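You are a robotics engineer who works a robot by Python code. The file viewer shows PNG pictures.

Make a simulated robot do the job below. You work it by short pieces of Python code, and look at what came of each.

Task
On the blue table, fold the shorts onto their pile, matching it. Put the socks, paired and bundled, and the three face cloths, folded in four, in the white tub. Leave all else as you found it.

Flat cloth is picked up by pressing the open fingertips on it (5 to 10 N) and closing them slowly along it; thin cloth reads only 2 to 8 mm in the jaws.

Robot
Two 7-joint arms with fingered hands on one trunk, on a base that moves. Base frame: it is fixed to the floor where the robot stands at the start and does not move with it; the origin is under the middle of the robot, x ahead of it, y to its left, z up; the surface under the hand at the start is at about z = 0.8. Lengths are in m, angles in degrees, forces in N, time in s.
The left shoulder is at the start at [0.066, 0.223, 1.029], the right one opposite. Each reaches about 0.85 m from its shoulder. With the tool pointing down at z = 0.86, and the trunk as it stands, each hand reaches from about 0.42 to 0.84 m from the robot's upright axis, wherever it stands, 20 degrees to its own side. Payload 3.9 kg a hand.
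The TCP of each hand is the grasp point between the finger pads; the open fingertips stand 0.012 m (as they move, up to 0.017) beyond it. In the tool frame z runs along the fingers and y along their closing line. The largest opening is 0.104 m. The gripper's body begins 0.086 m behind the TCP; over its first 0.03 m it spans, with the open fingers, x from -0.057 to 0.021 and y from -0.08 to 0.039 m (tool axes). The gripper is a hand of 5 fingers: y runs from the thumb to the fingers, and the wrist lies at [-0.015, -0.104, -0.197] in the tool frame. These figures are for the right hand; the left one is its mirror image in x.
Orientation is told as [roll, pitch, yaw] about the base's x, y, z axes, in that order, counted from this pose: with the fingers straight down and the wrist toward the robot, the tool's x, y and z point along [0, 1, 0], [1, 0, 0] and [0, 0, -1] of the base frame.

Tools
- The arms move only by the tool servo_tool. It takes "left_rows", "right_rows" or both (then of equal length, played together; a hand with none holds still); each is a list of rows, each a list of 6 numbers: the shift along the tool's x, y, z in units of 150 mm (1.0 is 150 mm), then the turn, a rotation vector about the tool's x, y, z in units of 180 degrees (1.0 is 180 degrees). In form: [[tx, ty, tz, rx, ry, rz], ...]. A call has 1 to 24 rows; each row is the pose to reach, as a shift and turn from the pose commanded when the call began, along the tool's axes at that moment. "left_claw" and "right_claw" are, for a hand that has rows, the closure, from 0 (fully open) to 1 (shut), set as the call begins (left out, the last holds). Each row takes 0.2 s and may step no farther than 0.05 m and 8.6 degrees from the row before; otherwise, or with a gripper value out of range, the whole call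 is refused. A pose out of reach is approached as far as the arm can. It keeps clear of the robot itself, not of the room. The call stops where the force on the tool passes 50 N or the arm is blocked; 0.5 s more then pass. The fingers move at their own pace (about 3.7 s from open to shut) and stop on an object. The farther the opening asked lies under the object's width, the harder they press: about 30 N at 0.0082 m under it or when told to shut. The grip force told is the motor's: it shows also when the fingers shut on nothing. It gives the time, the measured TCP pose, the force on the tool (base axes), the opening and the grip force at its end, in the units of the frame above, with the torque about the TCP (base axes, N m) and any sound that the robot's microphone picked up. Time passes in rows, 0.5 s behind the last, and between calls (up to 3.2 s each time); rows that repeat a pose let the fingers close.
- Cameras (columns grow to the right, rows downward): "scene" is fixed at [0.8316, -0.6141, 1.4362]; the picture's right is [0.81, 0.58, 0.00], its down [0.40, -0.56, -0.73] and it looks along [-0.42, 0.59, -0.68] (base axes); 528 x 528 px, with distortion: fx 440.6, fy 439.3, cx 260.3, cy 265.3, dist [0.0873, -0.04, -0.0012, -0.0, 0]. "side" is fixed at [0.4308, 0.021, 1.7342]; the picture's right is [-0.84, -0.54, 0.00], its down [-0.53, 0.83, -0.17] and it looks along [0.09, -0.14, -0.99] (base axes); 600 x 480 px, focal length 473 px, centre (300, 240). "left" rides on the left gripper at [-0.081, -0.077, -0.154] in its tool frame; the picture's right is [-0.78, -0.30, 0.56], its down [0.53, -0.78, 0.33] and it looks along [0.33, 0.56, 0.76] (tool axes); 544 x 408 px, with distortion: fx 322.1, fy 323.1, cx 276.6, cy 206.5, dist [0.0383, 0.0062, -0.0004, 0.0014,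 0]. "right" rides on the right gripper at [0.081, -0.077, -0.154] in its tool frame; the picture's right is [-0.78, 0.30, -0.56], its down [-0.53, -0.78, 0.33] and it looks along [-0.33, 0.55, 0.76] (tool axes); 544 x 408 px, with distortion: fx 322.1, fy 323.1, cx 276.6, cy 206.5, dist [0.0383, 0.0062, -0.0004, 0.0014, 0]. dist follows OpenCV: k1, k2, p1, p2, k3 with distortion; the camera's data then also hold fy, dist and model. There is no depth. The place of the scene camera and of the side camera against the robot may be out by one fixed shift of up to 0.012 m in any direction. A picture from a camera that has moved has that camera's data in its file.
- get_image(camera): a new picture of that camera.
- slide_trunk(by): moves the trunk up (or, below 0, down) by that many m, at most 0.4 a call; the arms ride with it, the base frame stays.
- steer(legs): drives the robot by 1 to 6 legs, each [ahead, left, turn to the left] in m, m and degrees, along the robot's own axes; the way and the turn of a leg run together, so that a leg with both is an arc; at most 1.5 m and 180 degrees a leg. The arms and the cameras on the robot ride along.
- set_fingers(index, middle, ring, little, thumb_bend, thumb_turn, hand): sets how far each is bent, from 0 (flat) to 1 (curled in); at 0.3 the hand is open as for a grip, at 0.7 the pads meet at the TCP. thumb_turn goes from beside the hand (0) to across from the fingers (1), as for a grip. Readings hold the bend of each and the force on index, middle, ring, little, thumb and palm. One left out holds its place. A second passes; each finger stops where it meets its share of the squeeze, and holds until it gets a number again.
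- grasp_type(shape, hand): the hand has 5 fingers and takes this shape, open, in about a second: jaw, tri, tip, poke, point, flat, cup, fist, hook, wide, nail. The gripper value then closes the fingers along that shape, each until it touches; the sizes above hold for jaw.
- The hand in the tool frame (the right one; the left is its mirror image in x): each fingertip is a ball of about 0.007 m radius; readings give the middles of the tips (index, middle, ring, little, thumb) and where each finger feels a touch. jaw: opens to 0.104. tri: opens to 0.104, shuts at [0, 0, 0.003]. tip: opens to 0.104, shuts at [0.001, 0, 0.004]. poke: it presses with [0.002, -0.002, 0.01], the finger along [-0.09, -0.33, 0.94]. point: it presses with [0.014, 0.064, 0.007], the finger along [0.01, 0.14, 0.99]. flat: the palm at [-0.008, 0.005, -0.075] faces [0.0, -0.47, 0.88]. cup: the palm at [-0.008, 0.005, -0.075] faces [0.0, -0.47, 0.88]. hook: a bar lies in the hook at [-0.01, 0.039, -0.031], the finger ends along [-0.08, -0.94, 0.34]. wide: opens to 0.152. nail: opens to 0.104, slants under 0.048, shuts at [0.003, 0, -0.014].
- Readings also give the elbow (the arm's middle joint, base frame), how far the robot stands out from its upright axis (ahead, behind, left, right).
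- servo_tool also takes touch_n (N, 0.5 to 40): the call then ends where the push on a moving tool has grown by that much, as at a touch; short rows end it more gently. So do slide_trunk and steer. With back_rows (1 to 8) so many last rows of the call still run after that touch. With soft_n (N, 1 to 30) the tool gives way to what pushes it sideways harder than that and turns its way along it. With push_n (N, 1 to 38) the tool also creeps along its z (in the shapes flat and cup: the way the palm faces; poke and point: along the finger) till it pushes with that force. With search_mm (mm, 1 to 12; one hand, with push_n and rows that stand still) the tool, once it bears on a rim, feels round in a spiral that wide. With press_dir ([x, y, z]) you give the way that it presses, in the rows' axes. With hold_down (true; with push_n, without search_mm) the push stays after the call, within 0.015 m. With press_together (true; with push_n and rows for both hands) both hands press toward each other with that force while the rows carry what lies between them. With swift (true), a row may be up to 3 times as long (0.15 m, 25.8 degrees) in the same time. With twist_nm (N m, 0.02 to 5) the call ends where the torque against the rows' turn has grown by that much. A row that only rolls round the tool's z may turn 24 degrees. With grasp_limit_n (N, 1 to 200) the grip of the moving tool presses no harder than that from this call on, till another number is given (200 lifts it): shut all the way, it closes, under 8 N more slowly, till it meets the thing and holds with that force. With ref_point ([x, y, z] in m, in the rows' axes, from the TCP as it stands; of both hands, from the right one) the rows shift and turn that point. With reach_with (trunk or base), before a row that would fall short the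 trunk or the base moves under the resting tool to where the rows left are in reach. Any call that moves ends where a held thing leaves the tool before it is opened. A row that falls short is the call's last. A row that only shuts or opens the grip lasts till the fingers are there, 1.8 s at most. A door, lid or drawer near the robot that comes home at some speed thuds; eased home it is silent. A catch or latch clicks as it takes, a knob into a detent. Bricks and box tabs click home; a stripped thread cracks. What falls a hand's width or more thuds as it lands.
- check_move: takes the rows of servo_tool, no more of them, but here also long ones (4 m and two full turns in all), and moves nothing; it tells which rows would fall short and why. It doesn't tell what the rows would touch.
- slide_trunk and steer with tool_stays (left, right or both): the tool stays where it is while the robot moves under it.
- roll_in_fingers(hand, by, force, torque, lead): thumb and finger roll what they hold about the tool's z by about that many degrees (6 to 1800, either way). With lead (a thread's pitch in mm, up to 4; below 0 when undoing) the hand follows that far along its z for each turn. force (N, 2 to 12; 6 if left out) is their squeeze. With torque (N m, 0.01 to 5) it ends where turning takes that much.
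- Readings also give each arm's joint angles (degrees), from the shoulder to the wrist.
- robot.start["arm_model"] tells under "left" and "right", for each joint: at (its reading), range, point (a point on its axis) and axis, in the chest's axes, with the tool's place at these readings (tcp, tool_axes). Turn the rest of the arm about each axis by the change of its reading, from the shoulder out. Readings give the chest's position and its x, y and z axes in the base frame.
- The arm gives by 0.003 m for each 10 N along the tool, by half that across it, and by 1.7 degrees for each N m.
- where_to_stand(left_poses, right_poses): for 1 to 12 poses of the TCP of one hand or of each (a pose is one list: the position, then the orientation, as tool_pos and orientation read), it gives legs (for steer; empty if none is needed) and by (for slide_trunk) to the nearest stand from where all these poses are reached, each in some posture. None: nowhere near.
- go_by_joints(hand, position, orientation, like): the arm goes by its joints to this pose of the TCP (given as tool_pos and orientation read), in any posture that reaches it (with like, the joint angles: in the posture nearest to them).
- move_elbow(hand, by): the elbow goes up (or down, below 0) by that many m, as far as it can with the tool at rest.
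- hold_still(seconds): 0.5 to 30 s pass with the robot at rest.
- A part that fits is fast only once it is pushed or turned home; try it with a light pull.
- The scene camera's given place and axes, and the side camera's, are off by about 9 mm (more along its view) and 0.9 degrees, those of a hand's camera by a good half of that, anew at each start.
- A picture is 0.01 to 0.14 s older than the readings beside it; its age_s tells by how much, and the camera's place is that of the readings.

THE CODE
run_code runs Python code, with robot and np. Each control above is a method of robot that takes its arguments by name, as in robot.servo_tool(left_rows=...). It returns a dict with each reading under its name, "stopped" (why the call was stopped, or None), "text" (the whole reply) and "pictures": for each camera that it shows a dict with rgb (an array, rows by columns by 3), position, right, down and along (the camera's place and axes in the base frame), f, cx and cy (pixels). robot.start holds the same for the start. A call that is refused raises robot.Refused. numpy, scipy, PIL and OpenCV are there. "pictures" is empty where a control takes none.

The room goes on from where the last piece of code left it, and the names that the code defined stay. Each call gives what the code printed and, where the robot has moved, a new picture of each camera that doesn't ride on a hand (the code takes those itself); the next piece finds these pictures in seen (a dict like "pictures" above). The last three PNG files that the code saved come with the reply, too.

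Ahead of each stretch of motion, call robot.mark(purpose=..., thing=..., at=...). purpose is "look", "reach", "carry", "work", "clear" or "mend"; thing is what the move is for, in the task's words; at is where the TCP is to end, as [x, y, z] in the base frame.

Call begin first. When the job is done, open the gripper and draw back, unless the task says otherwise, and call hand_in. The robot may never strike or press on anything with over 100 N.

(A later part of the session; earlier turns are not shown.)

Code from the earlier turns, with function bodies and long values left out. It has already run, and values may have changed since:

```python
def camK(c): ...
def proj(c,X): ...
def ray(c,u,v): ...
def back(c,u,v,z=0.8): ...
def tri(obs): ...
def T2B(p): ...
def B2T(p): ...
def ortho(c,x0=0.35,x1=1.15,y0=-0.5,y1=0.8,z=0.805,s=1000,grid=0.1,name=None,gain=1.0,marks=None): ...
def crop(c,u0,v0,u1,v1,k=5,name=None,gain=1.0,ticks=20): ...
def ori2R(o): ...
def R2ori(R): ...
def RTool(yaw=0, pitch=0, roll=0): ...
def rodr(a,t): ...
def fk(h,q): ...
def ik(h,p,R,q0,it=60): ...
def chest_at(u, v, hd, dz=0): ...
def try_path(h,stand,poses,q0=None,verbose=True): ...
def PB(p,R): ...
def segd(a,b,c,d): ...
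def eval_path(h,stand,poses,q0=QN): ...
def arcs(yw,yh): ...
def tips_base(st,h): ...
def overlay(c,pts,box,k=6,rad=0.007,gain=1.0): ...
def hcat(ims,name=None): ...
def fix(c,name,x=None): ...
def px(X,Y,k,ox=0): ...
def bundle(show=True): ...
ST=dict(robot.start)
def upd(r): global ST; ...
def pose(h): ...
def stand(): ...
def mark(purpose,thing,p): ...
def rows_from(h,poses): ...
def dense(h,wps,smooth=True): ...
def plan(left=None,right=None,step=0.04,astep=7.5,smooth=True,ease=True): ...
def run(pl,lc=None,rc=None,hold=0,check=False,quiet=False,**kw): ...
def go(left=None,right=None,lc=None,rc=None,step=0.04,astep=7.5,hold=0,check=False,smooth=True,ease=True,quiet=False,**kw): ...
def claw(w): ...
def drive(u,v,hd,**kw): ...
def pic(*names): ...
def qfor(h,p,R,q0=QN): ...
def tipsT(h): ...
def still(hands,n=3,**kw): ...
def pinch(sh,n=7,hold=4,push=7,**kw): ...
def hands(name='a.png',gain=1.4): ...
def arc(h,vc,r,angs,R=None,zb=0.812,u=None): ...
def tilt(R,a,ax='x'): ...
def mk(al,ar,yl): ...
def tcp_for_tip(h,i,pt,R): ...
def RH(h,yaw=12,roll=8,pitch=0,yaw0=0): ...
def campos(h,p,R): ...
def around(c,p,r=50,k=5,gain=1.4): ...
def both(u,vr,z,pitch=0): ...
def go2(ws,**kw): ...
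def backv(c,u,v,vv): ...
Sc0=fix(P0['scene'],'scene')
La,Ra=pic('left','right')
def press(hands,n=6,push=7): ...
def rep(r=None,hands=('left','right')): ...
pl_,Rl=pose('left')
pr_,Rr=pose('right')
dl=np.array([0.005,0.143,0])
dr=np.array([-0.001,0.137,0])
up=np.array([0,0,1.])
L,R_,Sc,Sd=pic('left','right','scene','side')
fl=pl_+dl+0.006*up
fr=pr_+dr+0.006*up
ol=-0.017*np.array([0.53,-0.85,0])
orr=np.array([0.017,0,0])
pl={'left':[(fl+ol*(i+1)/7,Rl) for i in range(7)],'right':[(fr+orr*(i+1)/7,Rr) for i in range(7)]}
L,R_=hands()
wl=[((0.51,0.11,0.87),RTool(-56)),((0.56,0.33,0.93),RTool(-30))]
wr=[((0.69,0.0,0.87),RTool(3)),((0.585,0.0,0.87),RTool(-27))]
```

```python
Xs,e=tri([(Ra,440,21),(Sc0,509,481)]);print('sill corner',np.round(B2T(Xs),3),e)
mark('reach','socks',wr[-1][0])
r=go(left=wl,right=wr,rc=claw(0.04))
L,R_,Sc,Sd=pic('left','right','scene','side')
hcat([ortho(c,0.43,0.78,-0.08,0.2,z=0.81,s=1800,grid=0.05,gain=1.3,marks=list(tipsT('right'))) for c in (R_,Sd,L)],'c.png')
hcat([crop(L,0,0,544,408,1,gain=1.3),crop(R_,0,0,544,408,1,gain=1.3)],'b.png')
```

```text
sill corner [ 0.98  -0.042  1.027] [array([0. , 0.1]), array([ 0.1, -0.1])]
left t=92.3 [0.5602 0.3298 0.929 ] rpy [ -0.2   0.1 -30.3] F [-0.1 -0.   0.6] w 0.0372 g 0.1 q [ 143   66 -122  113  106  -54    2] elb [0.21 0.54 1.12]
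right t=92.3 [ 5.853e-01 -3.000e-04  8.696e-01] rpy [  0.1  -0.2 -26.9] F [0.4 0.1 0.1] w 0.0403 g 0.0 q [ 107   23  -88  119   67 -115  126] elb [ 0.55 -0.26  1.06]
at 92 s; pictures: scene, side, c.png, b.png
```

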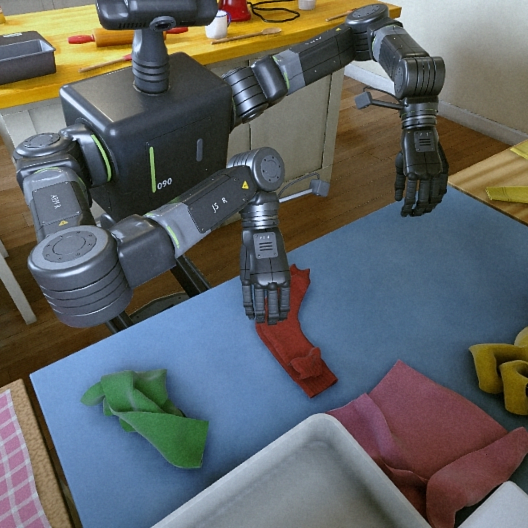

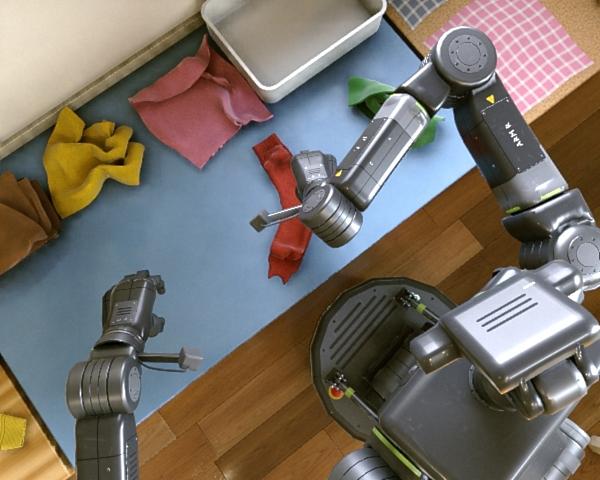

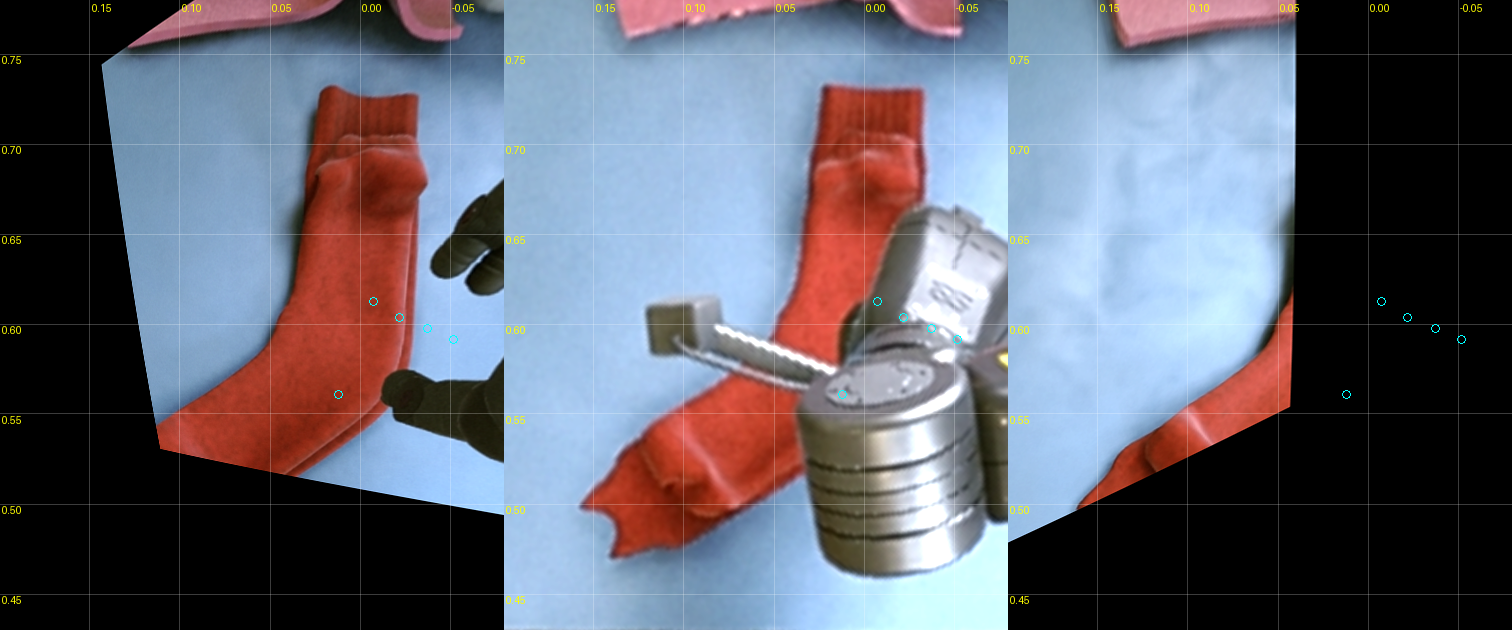

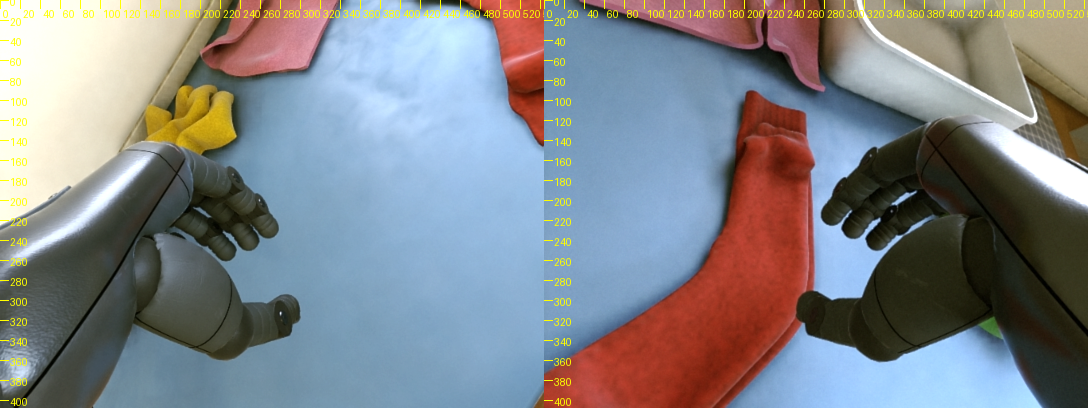

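```python
mark('reach','socks',(0.579,0.017,0.818))
r=go(right=[((0.579,0.017,0.84),RTool(-27)),((0.579,0.017,0.823),RTool(-27))],step=0.015)
r=press(('right',),5,8)
r=pinch({'right':(0,0,0)},n=1,hold=2,push=8)
R_=pic('right')
mark('work','socks',(0.61,0.02,1.0))
if ST['right_gripper_width']<0.012:
    r=go(right=[((0.582,0.017,0.9),RTool(-25)),((0.61,0.02,1.0),RTool(0))],step=0.022)
R2_,L,Sc,Sd=pic('right','left','scene','side')
hcat([around(Sc,[0.6,0.02,0.92],80,4),around(L,[0.6,0.02,0.92],100,3),around(R_,[0.58,0.02,0.82],100,3)],'a.png')
```

```text
right t=93.6 [0.5787 0.017  0.8232] rpy [  0.1  -0.1 -26.9] F [0.1 0.3 0.1] w 0.0403 g 0.1 q [ 114   18 -104  118   70 -102  135] elb [ 0.55 -0.24  1.09]
right t=95.2 [0.5789 0.0172 0.8143] rpy [  0.3  -0.1 -27. ] F [ 0.7 -0.5  9.8] w 0.041 g 0.0 q [ 113   18 -105  118   69 -102  136] elb [ 0.55 -0.24  1.09]
right t=97.9 [0.5783 0.0178 0.8149] rpy [  0.3   0.1 -26.9] F [-0.7  0.9  8.3] w 0.0 g 30.0 q [ 113   18 -105  118   69 -102  136] elb [ 0.55 -0.24  1.09]
right t=100.6 [0.6094 0.0197 0.997 ] rpy [-0.1  0.  -0.1] F [ 0.3  0.6 -0.1] w 0.0 g 29.8 q [134  28 -95 112  84 -91  92] elb [ 0.5  -0.3   1.19]
at 101 s; pictures: scene, side, a.png
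```

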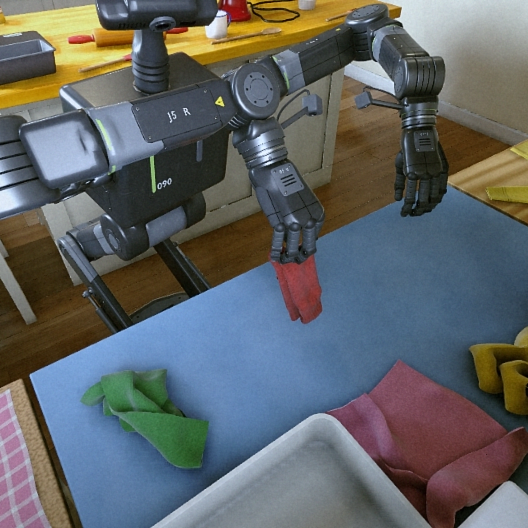

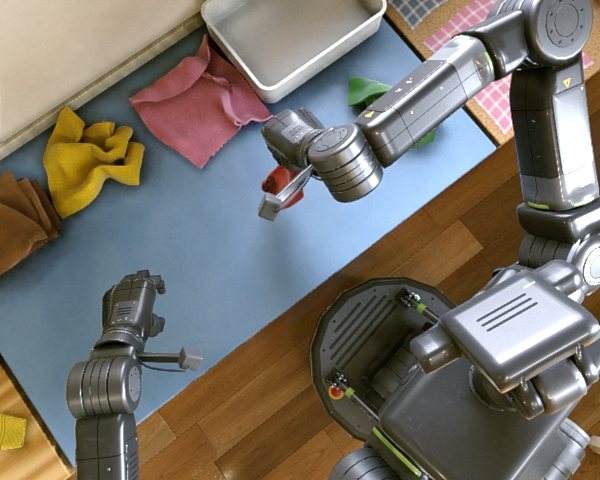

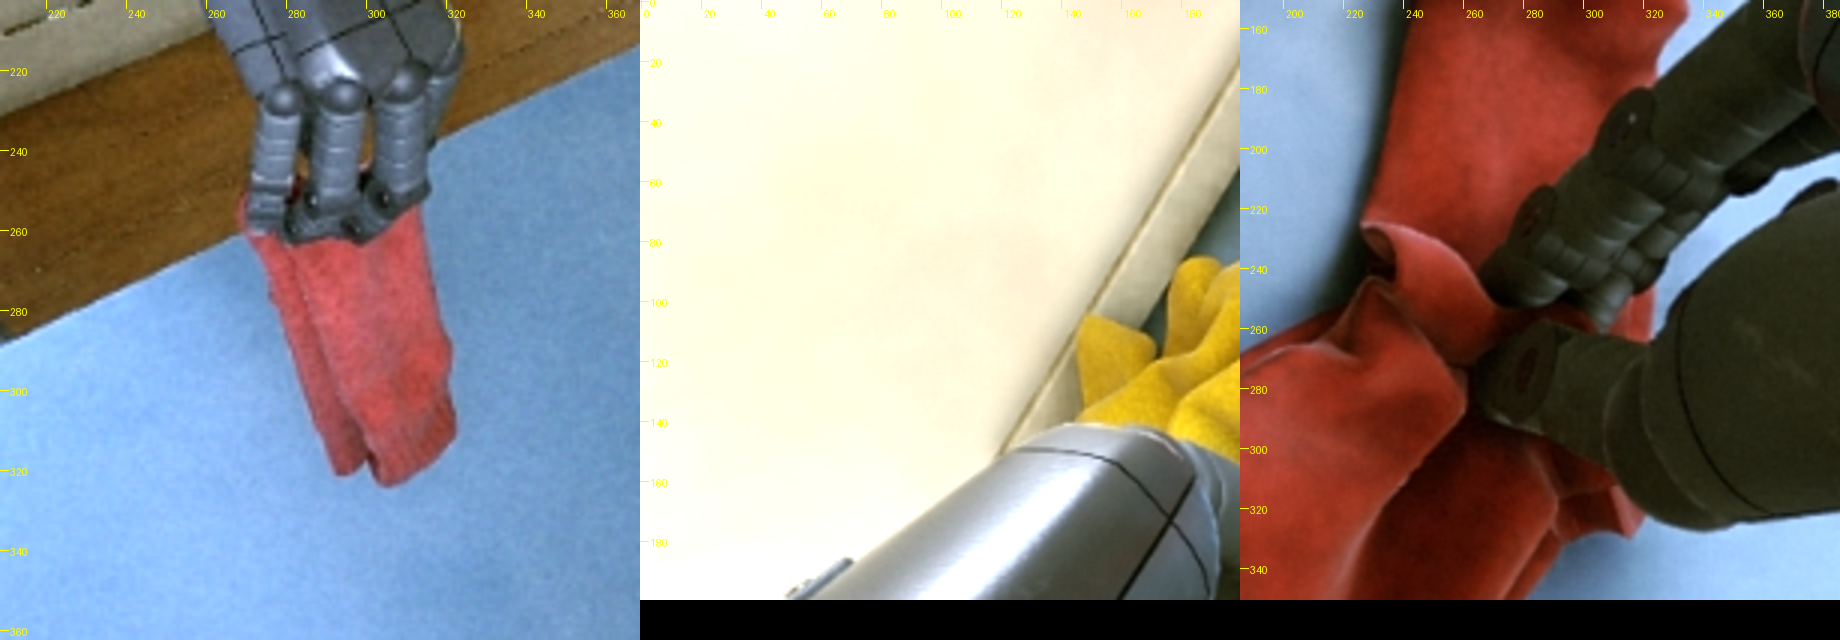

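```python
def backu(c,u,v,uu):
    p,d=ray(c,u,v);p=B2T(p);d=B2T(d);return p+d*(uu-p[0])/d[0]
print([np.round(backu(Sc,304,322,uu),3) for uu in(0.6,0.615,0.63)],[np.round(backu(Sc,294,320,uu),3) for uu in(0.59,0.6,0.615)])
mark('work','socks',(0.70,0.0,0.885))
r=go(right=[((0.60,0.01,0.955),RTool(0)),((0.645,0.0,0.938),RTool(0,-5)),((0.685,0.0,0.91),RTool(0,-8)),((0.705,0.0,0.884),RTool(0,-10))],step=0.016)
R2_,L,Sc,Sd=pic('right','left','scene','side')
hcat([around(Sc,[0.66,0.0,0.84],60,5),around(Sd,[0.66,0.0,0.84],60,5)],'a.png')
hcat([crop(L,0,0,544,408,1,gain=1.3),crop(R2_,0,0,544,408,1,gain=1.3)],'b.png')
```

```text
[array([0.6  , 0.06 , 0.794]), array([0.615, 0.046, 0.819]), array([0.63 , 0.032, 0.843])] [array([0.59 , 0.044, 0.801]), array([0.6  , 0.035, 0.817]), array([0.615, 0.022, 0.841])]
right t=104.1 [7.055e-01 1.000e-04 8.839e-01] rpy [ -0.3 -10.   -0.1] F [-0.2  0.3  0.2] w 0.0 g 29.9 q [ 122   30 -108  110   56  -78   96] elb [ 0.52 -0.31  1.12]
at 104 s; pictures: scene, side, a.png, b.png
```

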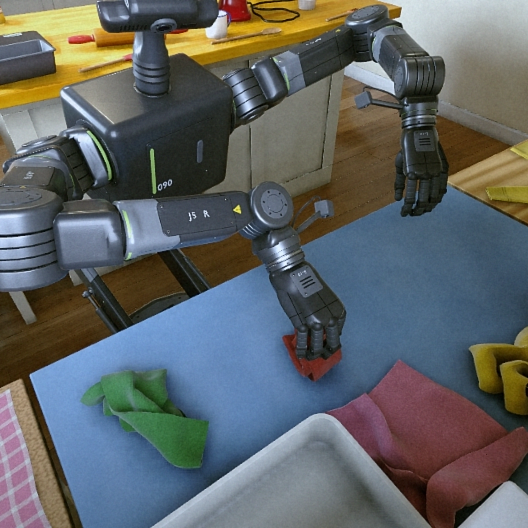

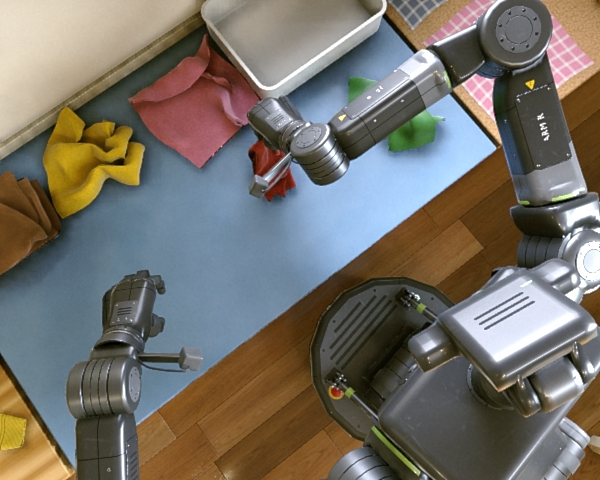

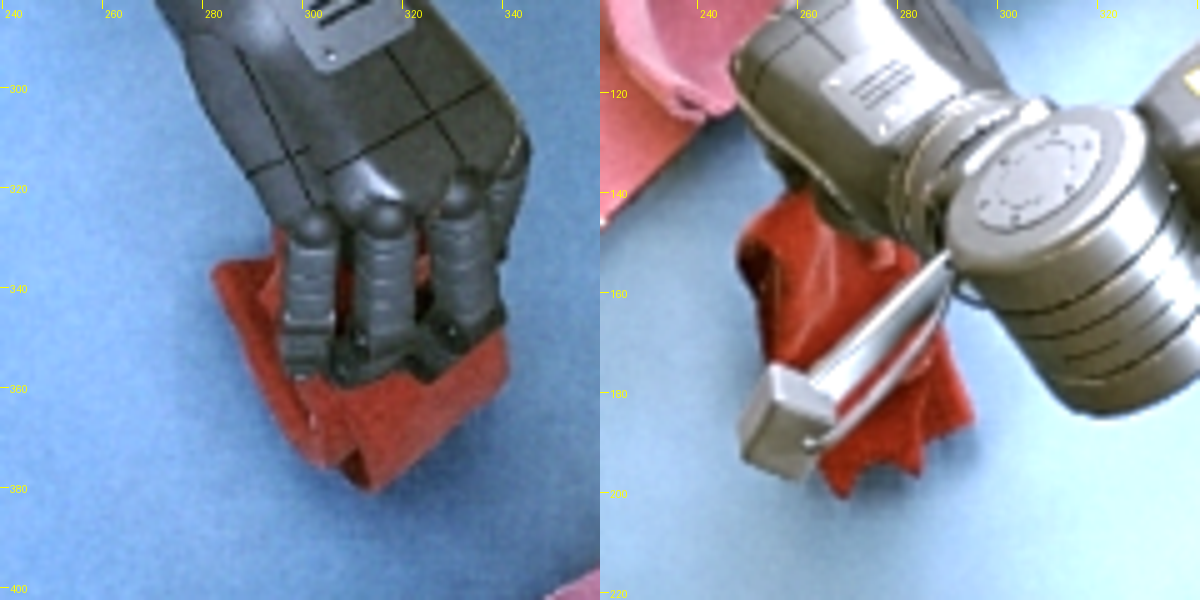

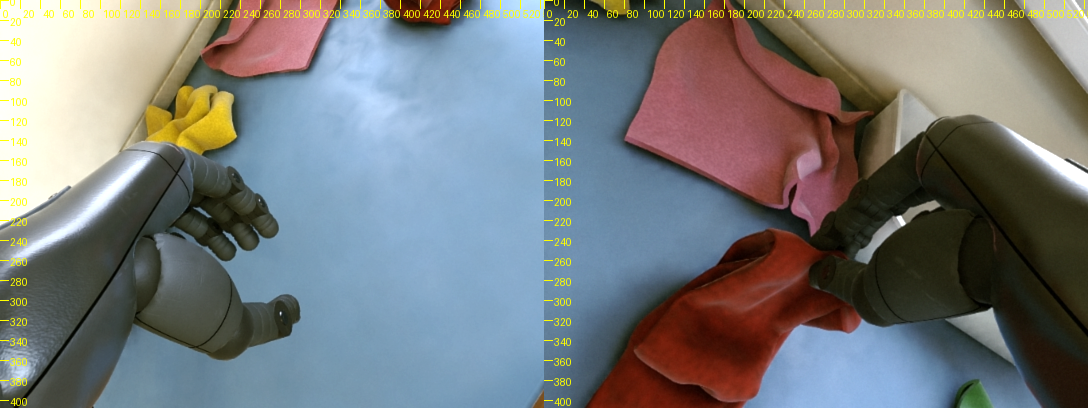

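```python
hcat([ortho(c,0.56,0.78,-0.08,0.12,z=0.812,s=2400,grid=0.02,gain=1.5) for c in (R2_,Sd,Sc)],'c.png')
```

```text
at 104 s; pictures: c.png
```

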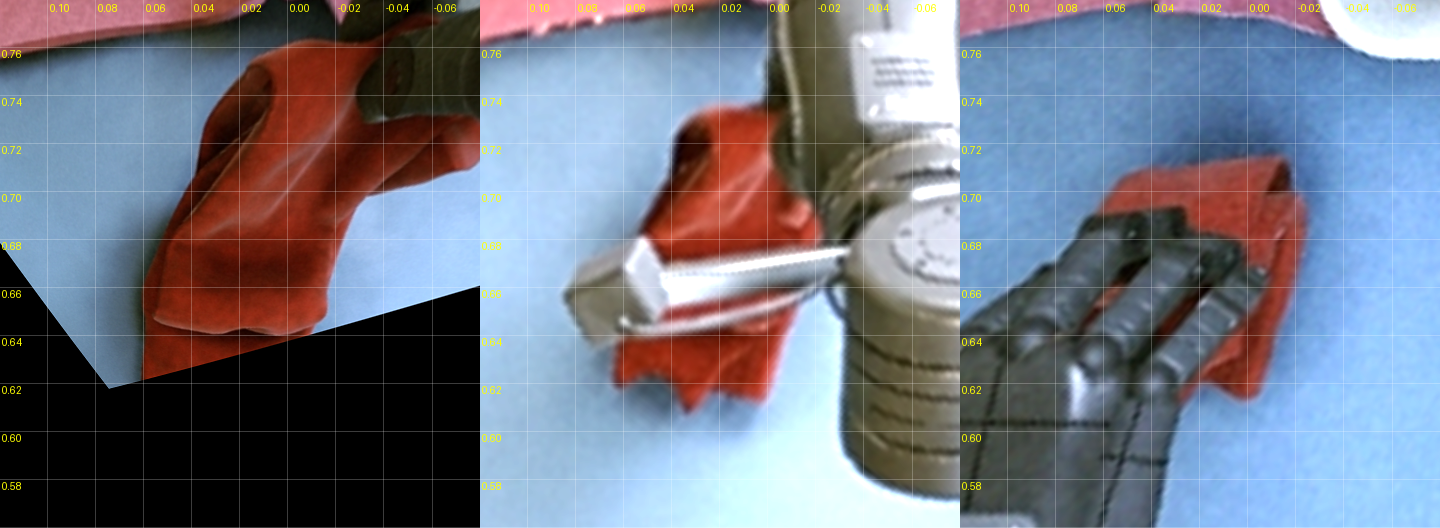

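```python
mark('work','socks',(0.635,0.033,0.838))
r=go(right=[((0.68,0.012,0.887),RTool(-3,-18)),((0.652,0.026,0.872),RTool(-6,-27)),((0.636,0.033,0.846),RTool(-8,-32))],step=0.012,astep=4)
r=go(right=[((0.636,0.033,0.826),RTool(-8,-32))],step=0.004,touch_n=4,ease=False)
R2_,L,Sc,Sd=pic('right','left','scene','side')
hcat([around(Sc,[0.66,0.02,0.83],60,4),around(Sd,[0.66,0.02,0.83],60,4),around(R2_,[0.66,0.02,0.83],120,2)],'a.png')
```

```text
right t=106.5 [0.636  0.033  0.8461] rpy [  0.2 -32.   -8. ] F [0.3 0.7 0.8] w 0.0 g 29.5 q [ 115   12 -117  122   35 -108  130] elb [ 0.55 -0.21  1.1 ]
STOPPED: stopped in row 6 (right hand): the force on the tool changed by as much as was asked; the commanded pose now lies on the row's line, as far along as the tool got
  > stopped in row 6 (right hand): the force on the tool changed by as much as was asked; the commanded pose now lies on the row's line, as far along as the tool got
right t=108.7 [0.6367 0.0338 0.8288] rpy [  0.4 -32.2  -8.1] F [-0.6  0.4  3.2] w 0.0 g 29.9 q [ 112   12 -118  121   33 -109  131] elb [ 0.55 -0.2   1.08]
at 109 s; pictures: scene, side, a.png
```

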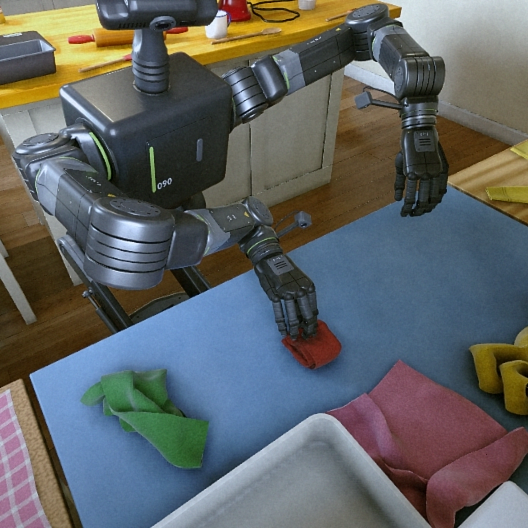

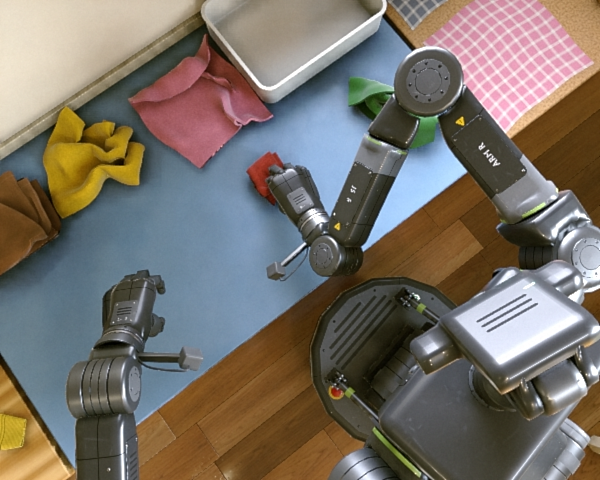

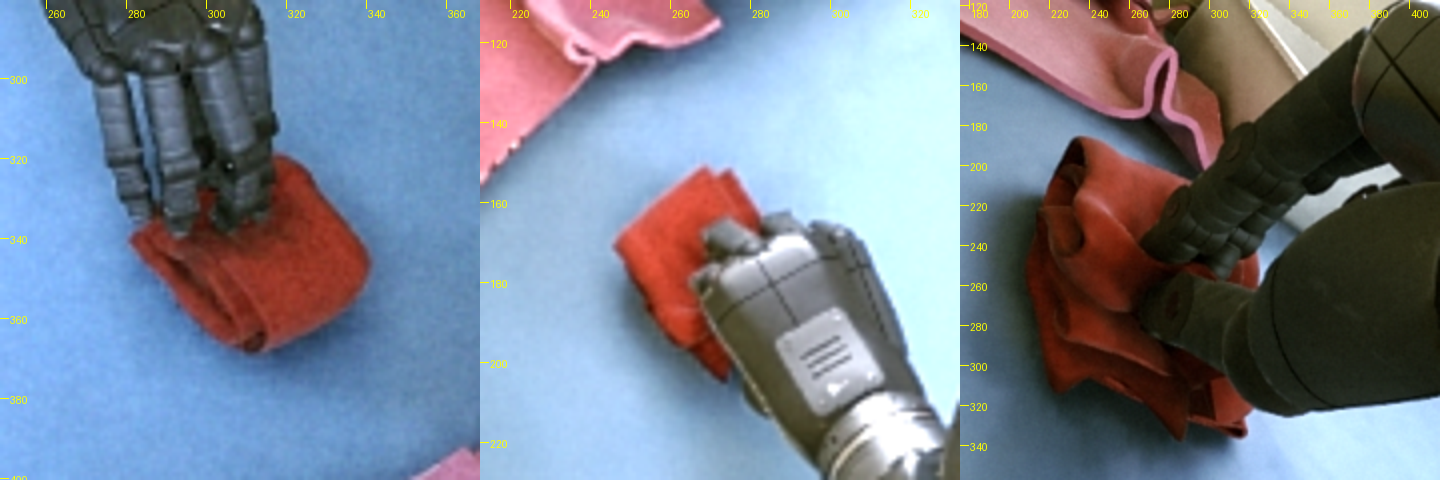

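```python
p,R=pose('right')
mark('clear','socks',(0.645,0.03,0.89))
r=run({'right':[(p+np.array([-0.004,0,0.01])*(i+1)/5,R) for i in range(5)]},rc=claw(0.025),quiet=True)
mark('reach','socks',(0.645,0.03,0.885))
r=go(right=[((0.62,0.034,0.875),RTool(-4,-25)),((0.645,0.03,0.885),RTool(82))],rc=claw(0.085),step=0.02)
R2_,L,Sc,Sd=pic('right','left','scene','side')
hcat([ortho(c,0.56,0.76,-0.07,0.13,z=0.815,s=2400,grid=0.02,gain=1.5,marks=list(tipsT('right'))) for c in (R2_,Sd,Sc)],'c.png')
hcat([around(Sc,[0.66,0.02,0.83],60,4),around(R2_,[0.66,0.02,0.83],120,2)],'a.png')
```

```text
right t=113.6 [0.6448 0.0303 0.8842] rpy [ 0.3  0.1 81.9] F [-0.2  0.5  0.3] w 0.0863 g 0.1 q [ 121   38 -108   98  117  -47  -20] elb [ 0.51 -0.35  1.12]
at 114 s; pictures: scene, side, c.png, a.png
```

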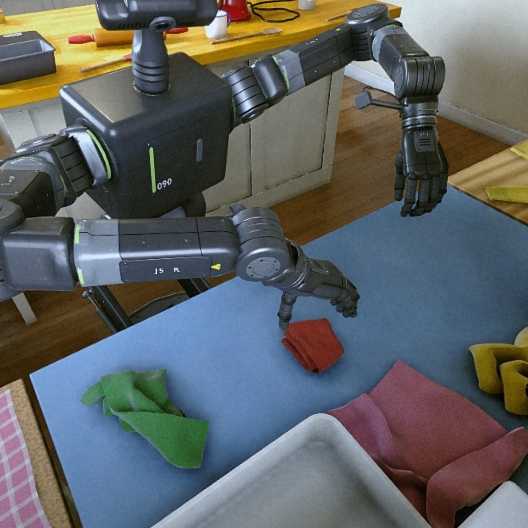

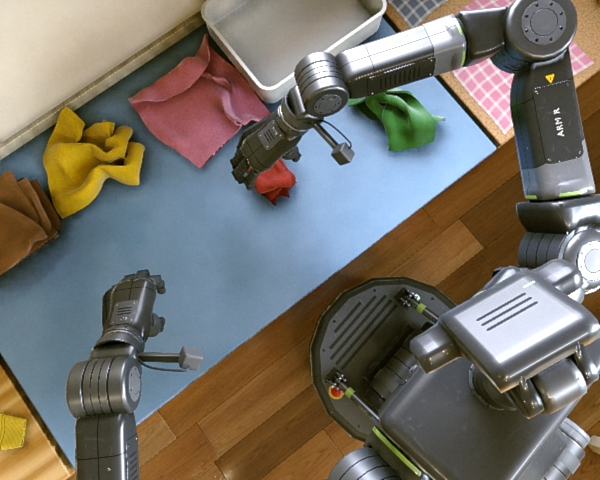

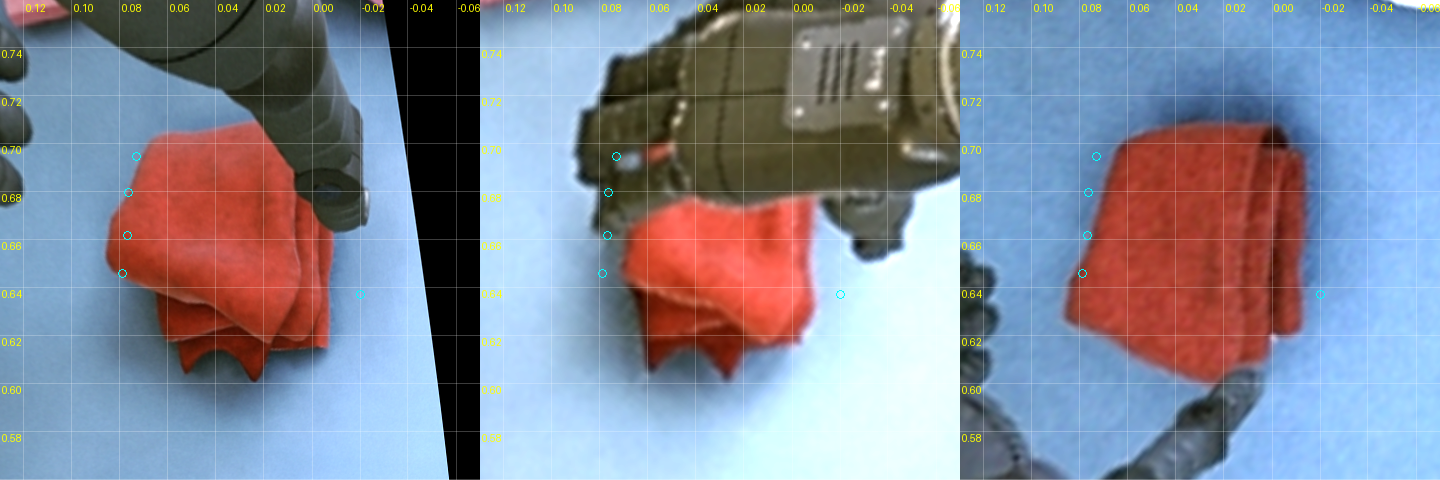

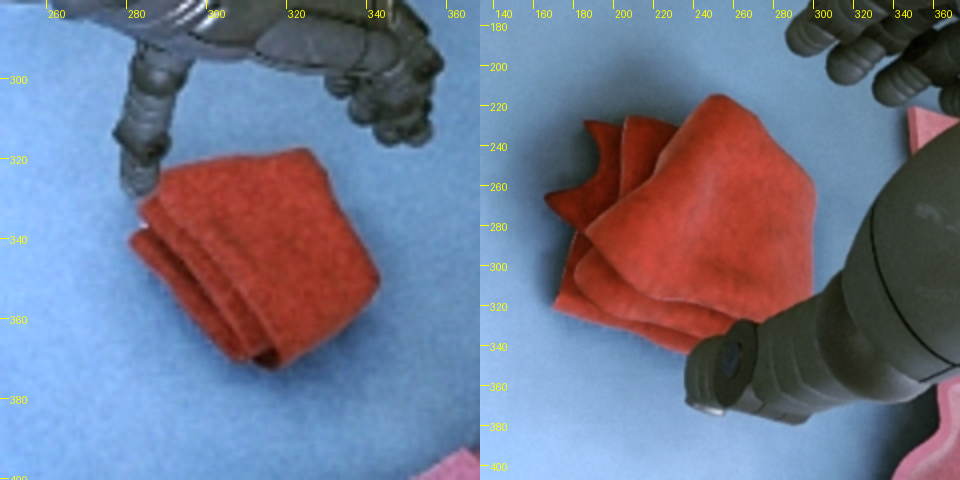

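```python
mark('reach','socks',(0.652,0.031,0.814))
r=go(right=[((0.652,0.031,0.85),RTool(86)),((0.652,0.031,0.8145),RTool(86))],rc=claw(0.096),step=0.014)
r=still(('right',),3,right_claw=claw(0.026))
Rg=pic('right')
mark('carry','socks',(0.66,0.02,0.86))
r=go(right=[((0.655,0.028,0.86),RTool(86))],step=0.012)
R2_,Sc=pic('right','scene')
hcat([around(Sc,[0.66,0.02,0.84],60,4),around(Rg,[0.655,0.03,0.82],120,2),around(R2_,[0.655,0.03,0.86],120,2)],'a.png')
```

```text
right t=115.2 [0.653  0.0306 0.8143] rpy [ 0.1  0.2 85.9] F [0.3 0.7 0.3] w 0.0965 g 0.1 q [ 113   36 -109   95  115  -43  -28] elb [ 0.52 -0.34  1.08]
right t=117.6 [0.6529 0.0308 0.8149] rpy [ 0.1  0.2 85.9] F [0.3 0.9 0.8] w 0.0182 g 1.7 q [ 113   36 -109   95  115  -43  -28] elb [ 0.52 -0.34  1.08]
right t=119.1 [0.6544 0.0279 0.8597] rpy [-0.2 -0.2 85.9] F [-0.1  0.4 -0.3] w 0.0125 g 0.8 q [ 117   37 -108   95  119  -47  -28] elb [ 0.52 -0.34  1.1 ]
at 119 s; pictures: scene, side, a.png
```

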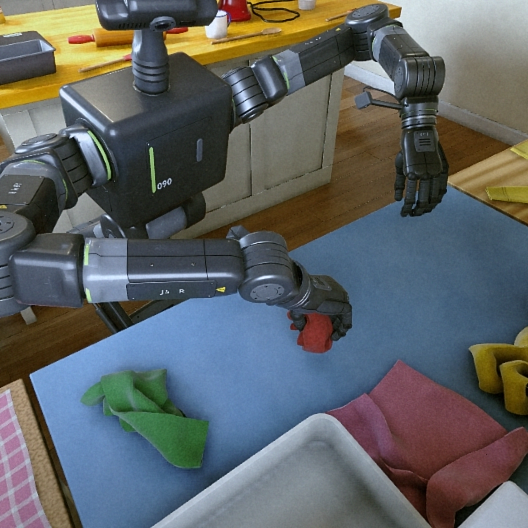

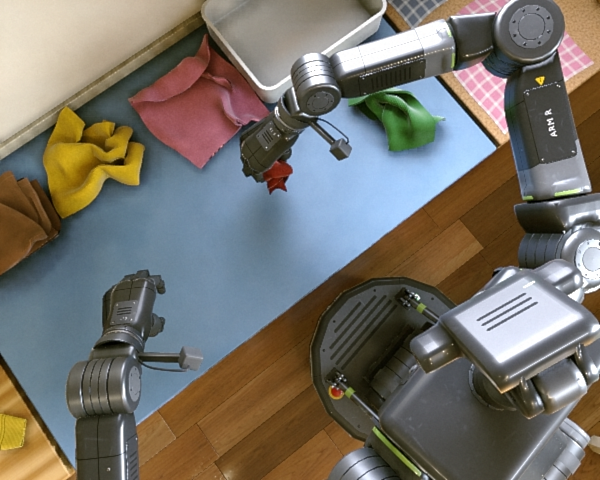

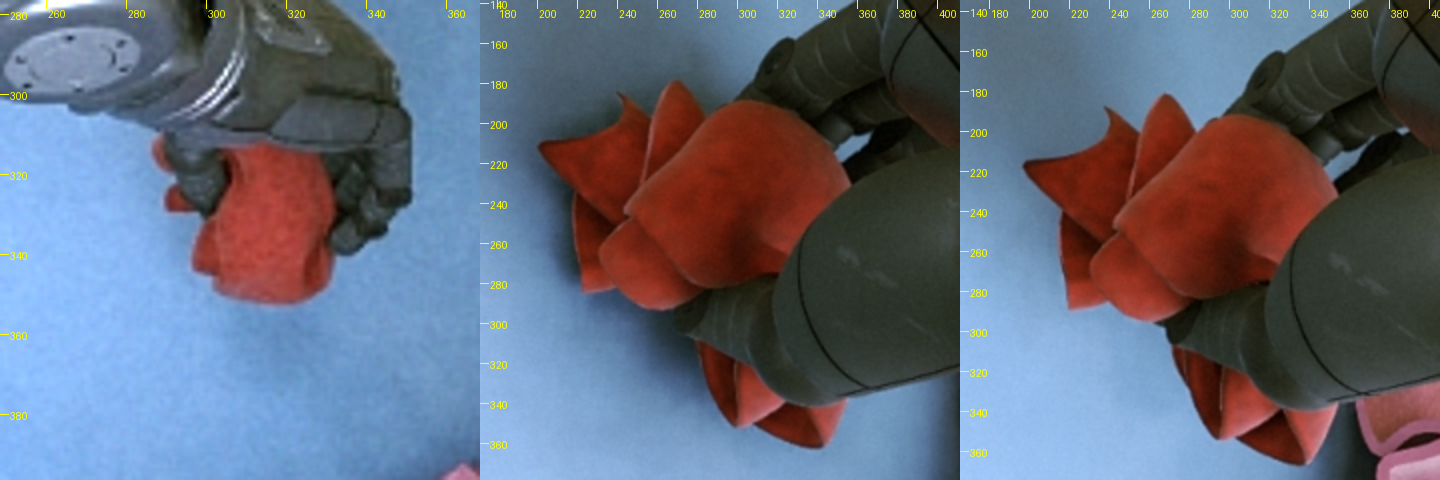

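```python
wr=[((0.70,-0.05,0.935),RTool(65)),((0.85,-0.25,0.945),RTool(15)),((0.89,-0.283,0.89),RTool(3))]
go(right=wr,check=True)
mark('carry','socks',(0.89,-0.283,0.82))
r=go(right=wr,step=0.03)
R2_,Sc,Sd=pic('right','scene','side')
crop(R2_,0,0,544,408,2,'a.png',gain=1.1)
hcat([ortho(c,0.74,1.06,-0.42,0.0,z=0.87,s=1600,grid=0.05,marks=list(tipsT('right'))) for c in (R2_,Sd)],'b.png')
```

```text
every row is in reach
right fingertips at the last pose, as now bent (base frame): [[0.759, -0.564, 0.887], [0.753, -0.58, 0.887], [0.744, -0.595, 0.89], [0.741, -0.61, 0.903], [0.729, -0.562, 0.888]]
right t=123.0 [ 0.8916 -0.2824  0.8908] rpy [-0.1  0.   3.2] F [-0.1  0.6  0.2] w 0.0122 g 0.9 q [ 123   44 -122   58  100  -49   20] elb [ 0.49 -0.38  1.11]
at 123 s; pictures: scene, side, a.png, b.png
```

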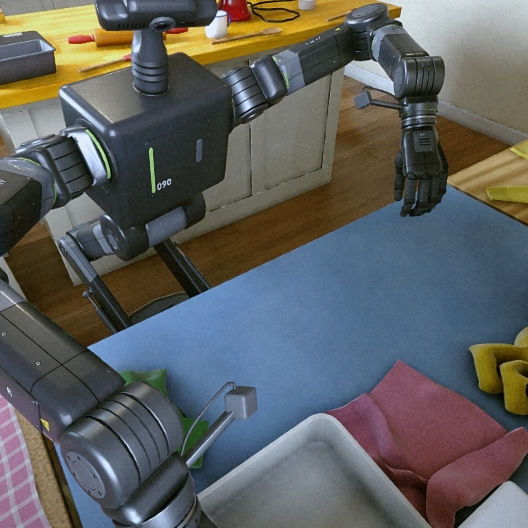

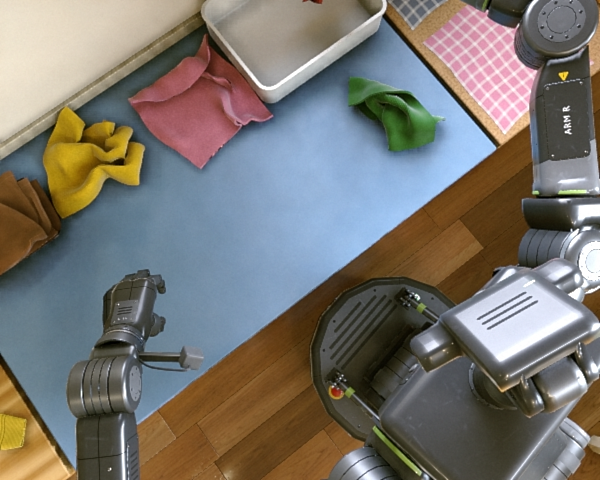

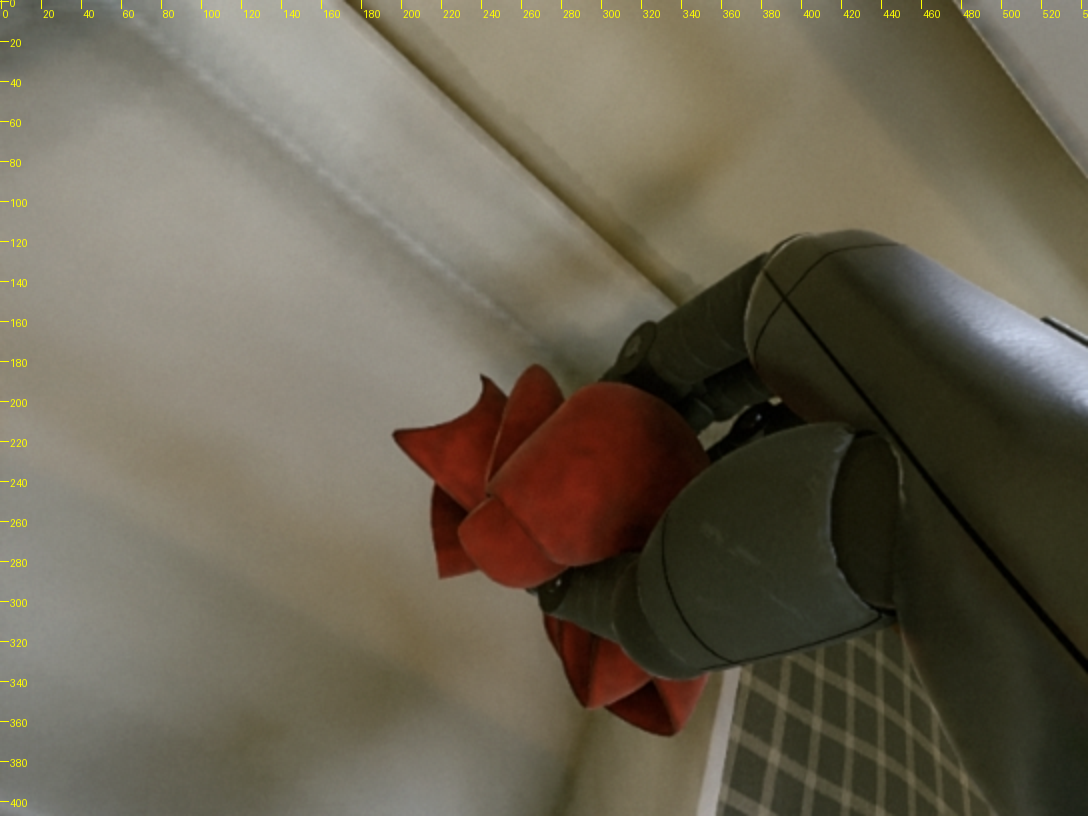

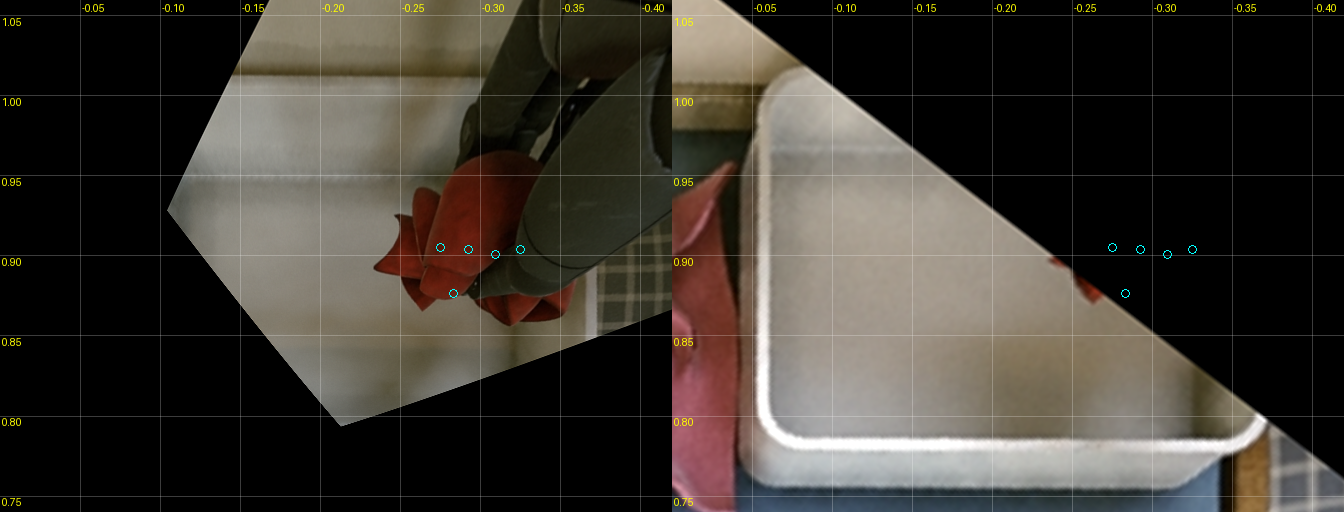

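```python
r=go(right=[((0.892,-0.291,0.83),RTool(3))],step=0.018,quiet=True)
r=go(right=[((0.892,-0.291,0.815),RTool(3))],step=0.004,touch_n=2.5,ease=False)
mark('clear','socks',(0.84,-0.22,0.96))
p,R=pose('right')
r=run({'right':[(p+[0,0,0.002],R)]*8},rc=claw(0.07))
r=go(right=[((0.888,-0.285,0.905),RTool(3)),((0.82,-0.20,0.96),RTool(10))],step=0.03)
R2_,Sc,Sd=pic('right','scene','side')
crop(R2_,0,0,544,408,2,'a.png',gain=1.2)
```

```text
STOPPED: stopped in row 4 (right hand): the force on the tool changed by as much as was asked; the commanded pose now lies on the row's line, as far along as the tool got
  > stopped in row 4 (right hand): the force on the tool changed by as much as was asked; the commanded pose now lies on the row's line, as far along as the tool got
right t=126.8 [ 0.8921 -0.291   0.8176] rpy [-0.2  0.   2.7] F [0.1 0.3 2. ] w 0.0122 g 0.3 q [ 116   45 -123   58   97  -41   23] elb [ 0.5  -0.38  1.08]
right t=128.4 [ 0.8921 -0.2905  0.8196] rpy [-0.2  0.   2.7] F [-0.   0.3  0.2] w 0.0688 g 0.1 q [ 116   45 -123   58   97  -42   23] elb [ 0.5  -0.38  1.08]
right t=130.4 [ 0.8196 -0.201   0.9608] rpy [ 0.5  0.  10. ] F [0.2 0.7 0. ] w 0.0688 g 0.1 q [ 136   47 -121   80   95  -57   32] elb [ 0.46 -0.4   1.15]
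at 130 s; pictures: scene, side, a.png
```

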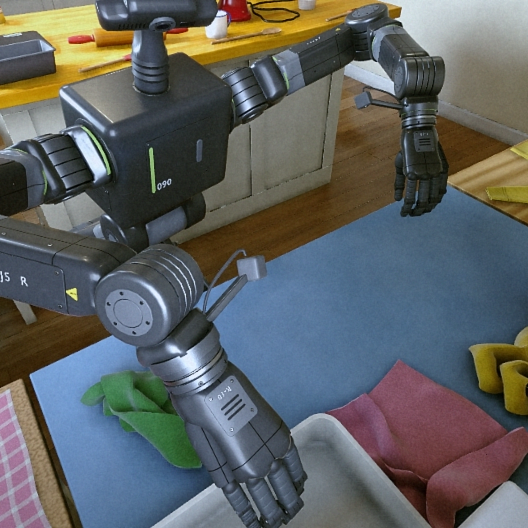

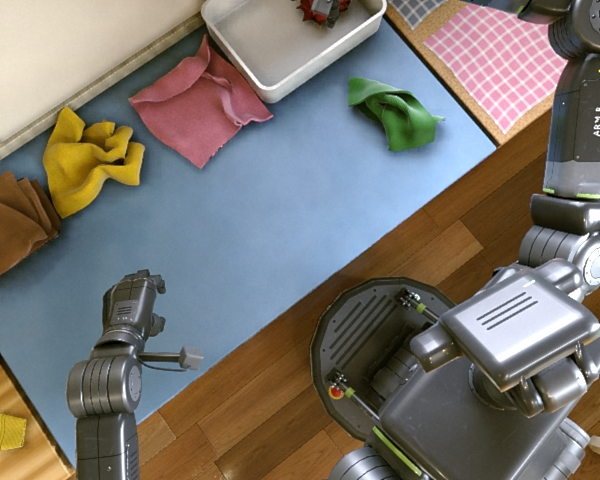

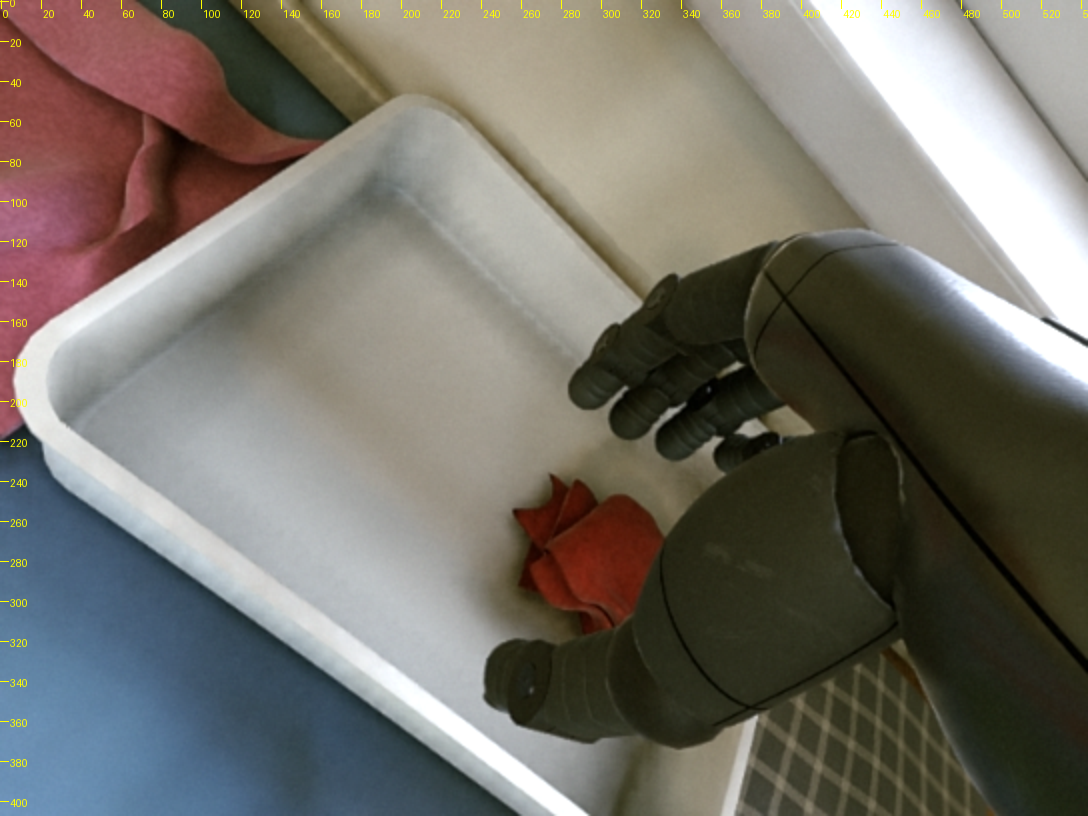

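```python
hcat([ortho(c,0.72,1.06,-0.1,0.22,z=0.808,s=1600,grid=0.05,gain=1.3) for c in (Sd,La,Ra)],'a.png')
hcat([around(Sd,[0.63,-0.25,0.82],55,6,1.3),around(Sc0,[0.63,-0.25,0.82],75,5,1.8)],'b.png')
res=[]
for u in (0.16,0.2,0.23):
  for v in (-0.05,0.02,0.1):
    for hd in (-25,-15,-5,5):
      for dz in (0,0.08):
        st=(u,v,hd,dz)
        a=eval_path('left',st,[((0.78,0.12,0.815),RTool(-45)),((0.69,0.175,0.815),RTool(-45)),((0.66,0.25,1.06),RTool(-45)),((0.8,0.25,0.93),RTool(-45)),((0.68,0.25,0.825),tilt(RTool(-45),-20,'y'))])[0]
        b=eval_path('right',st,[((0.7,0.02,0.815),RTool(45)),((0.66,0.04,1.06),RTool(45)),((0.8,0.04,0.93),RTool(45)),((0.68,0.04,0.825),tilt(RTool(45),-20,'y')),((0.72,0.145,0.82),RTool(90)),((0.87,-0.02,0.98),RTool(90)),((0.87,-0.2,0.83),RTool(90,-20))])[0]
        res.append((round(min(a,b)),st,round(a),round(b)))
res.sort(key=lambda x:-x[0])
for x in res[:12]:print(x)
```

```text
(21, (0.23, -0.05, 5, 0.08), 21, 23)
(17, (0.23, -0.05, 5, 0), 17, 19)
(14, (0.23, 0.02, 5, 0.08), 16, 14)
(10, (0.23, 0.02, 5, 0), 12, 10)
(8, (0.2, -0.05, 5, 0.08), 27, 8)
(4, (0.2, 0.02, 5, 0), 17, 4)
(3, (0.23, 0.1, 5, 0), 9, 3)
(0, (0.2, 0.02, 5, 0.08), 22, 0)
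(0, (0.23, 0.1, 5, 0.08), 13, 0)
(-1, (0.16, 0.02, 5, 0.08), 30, -1)
(-1, (0.16, 0.1, 5, 0.08), 27, -1)
(-1, (0.2, 0.02, -5, 0.08), 15, -1)
at 130 s; pictures: a.png, b.png
```

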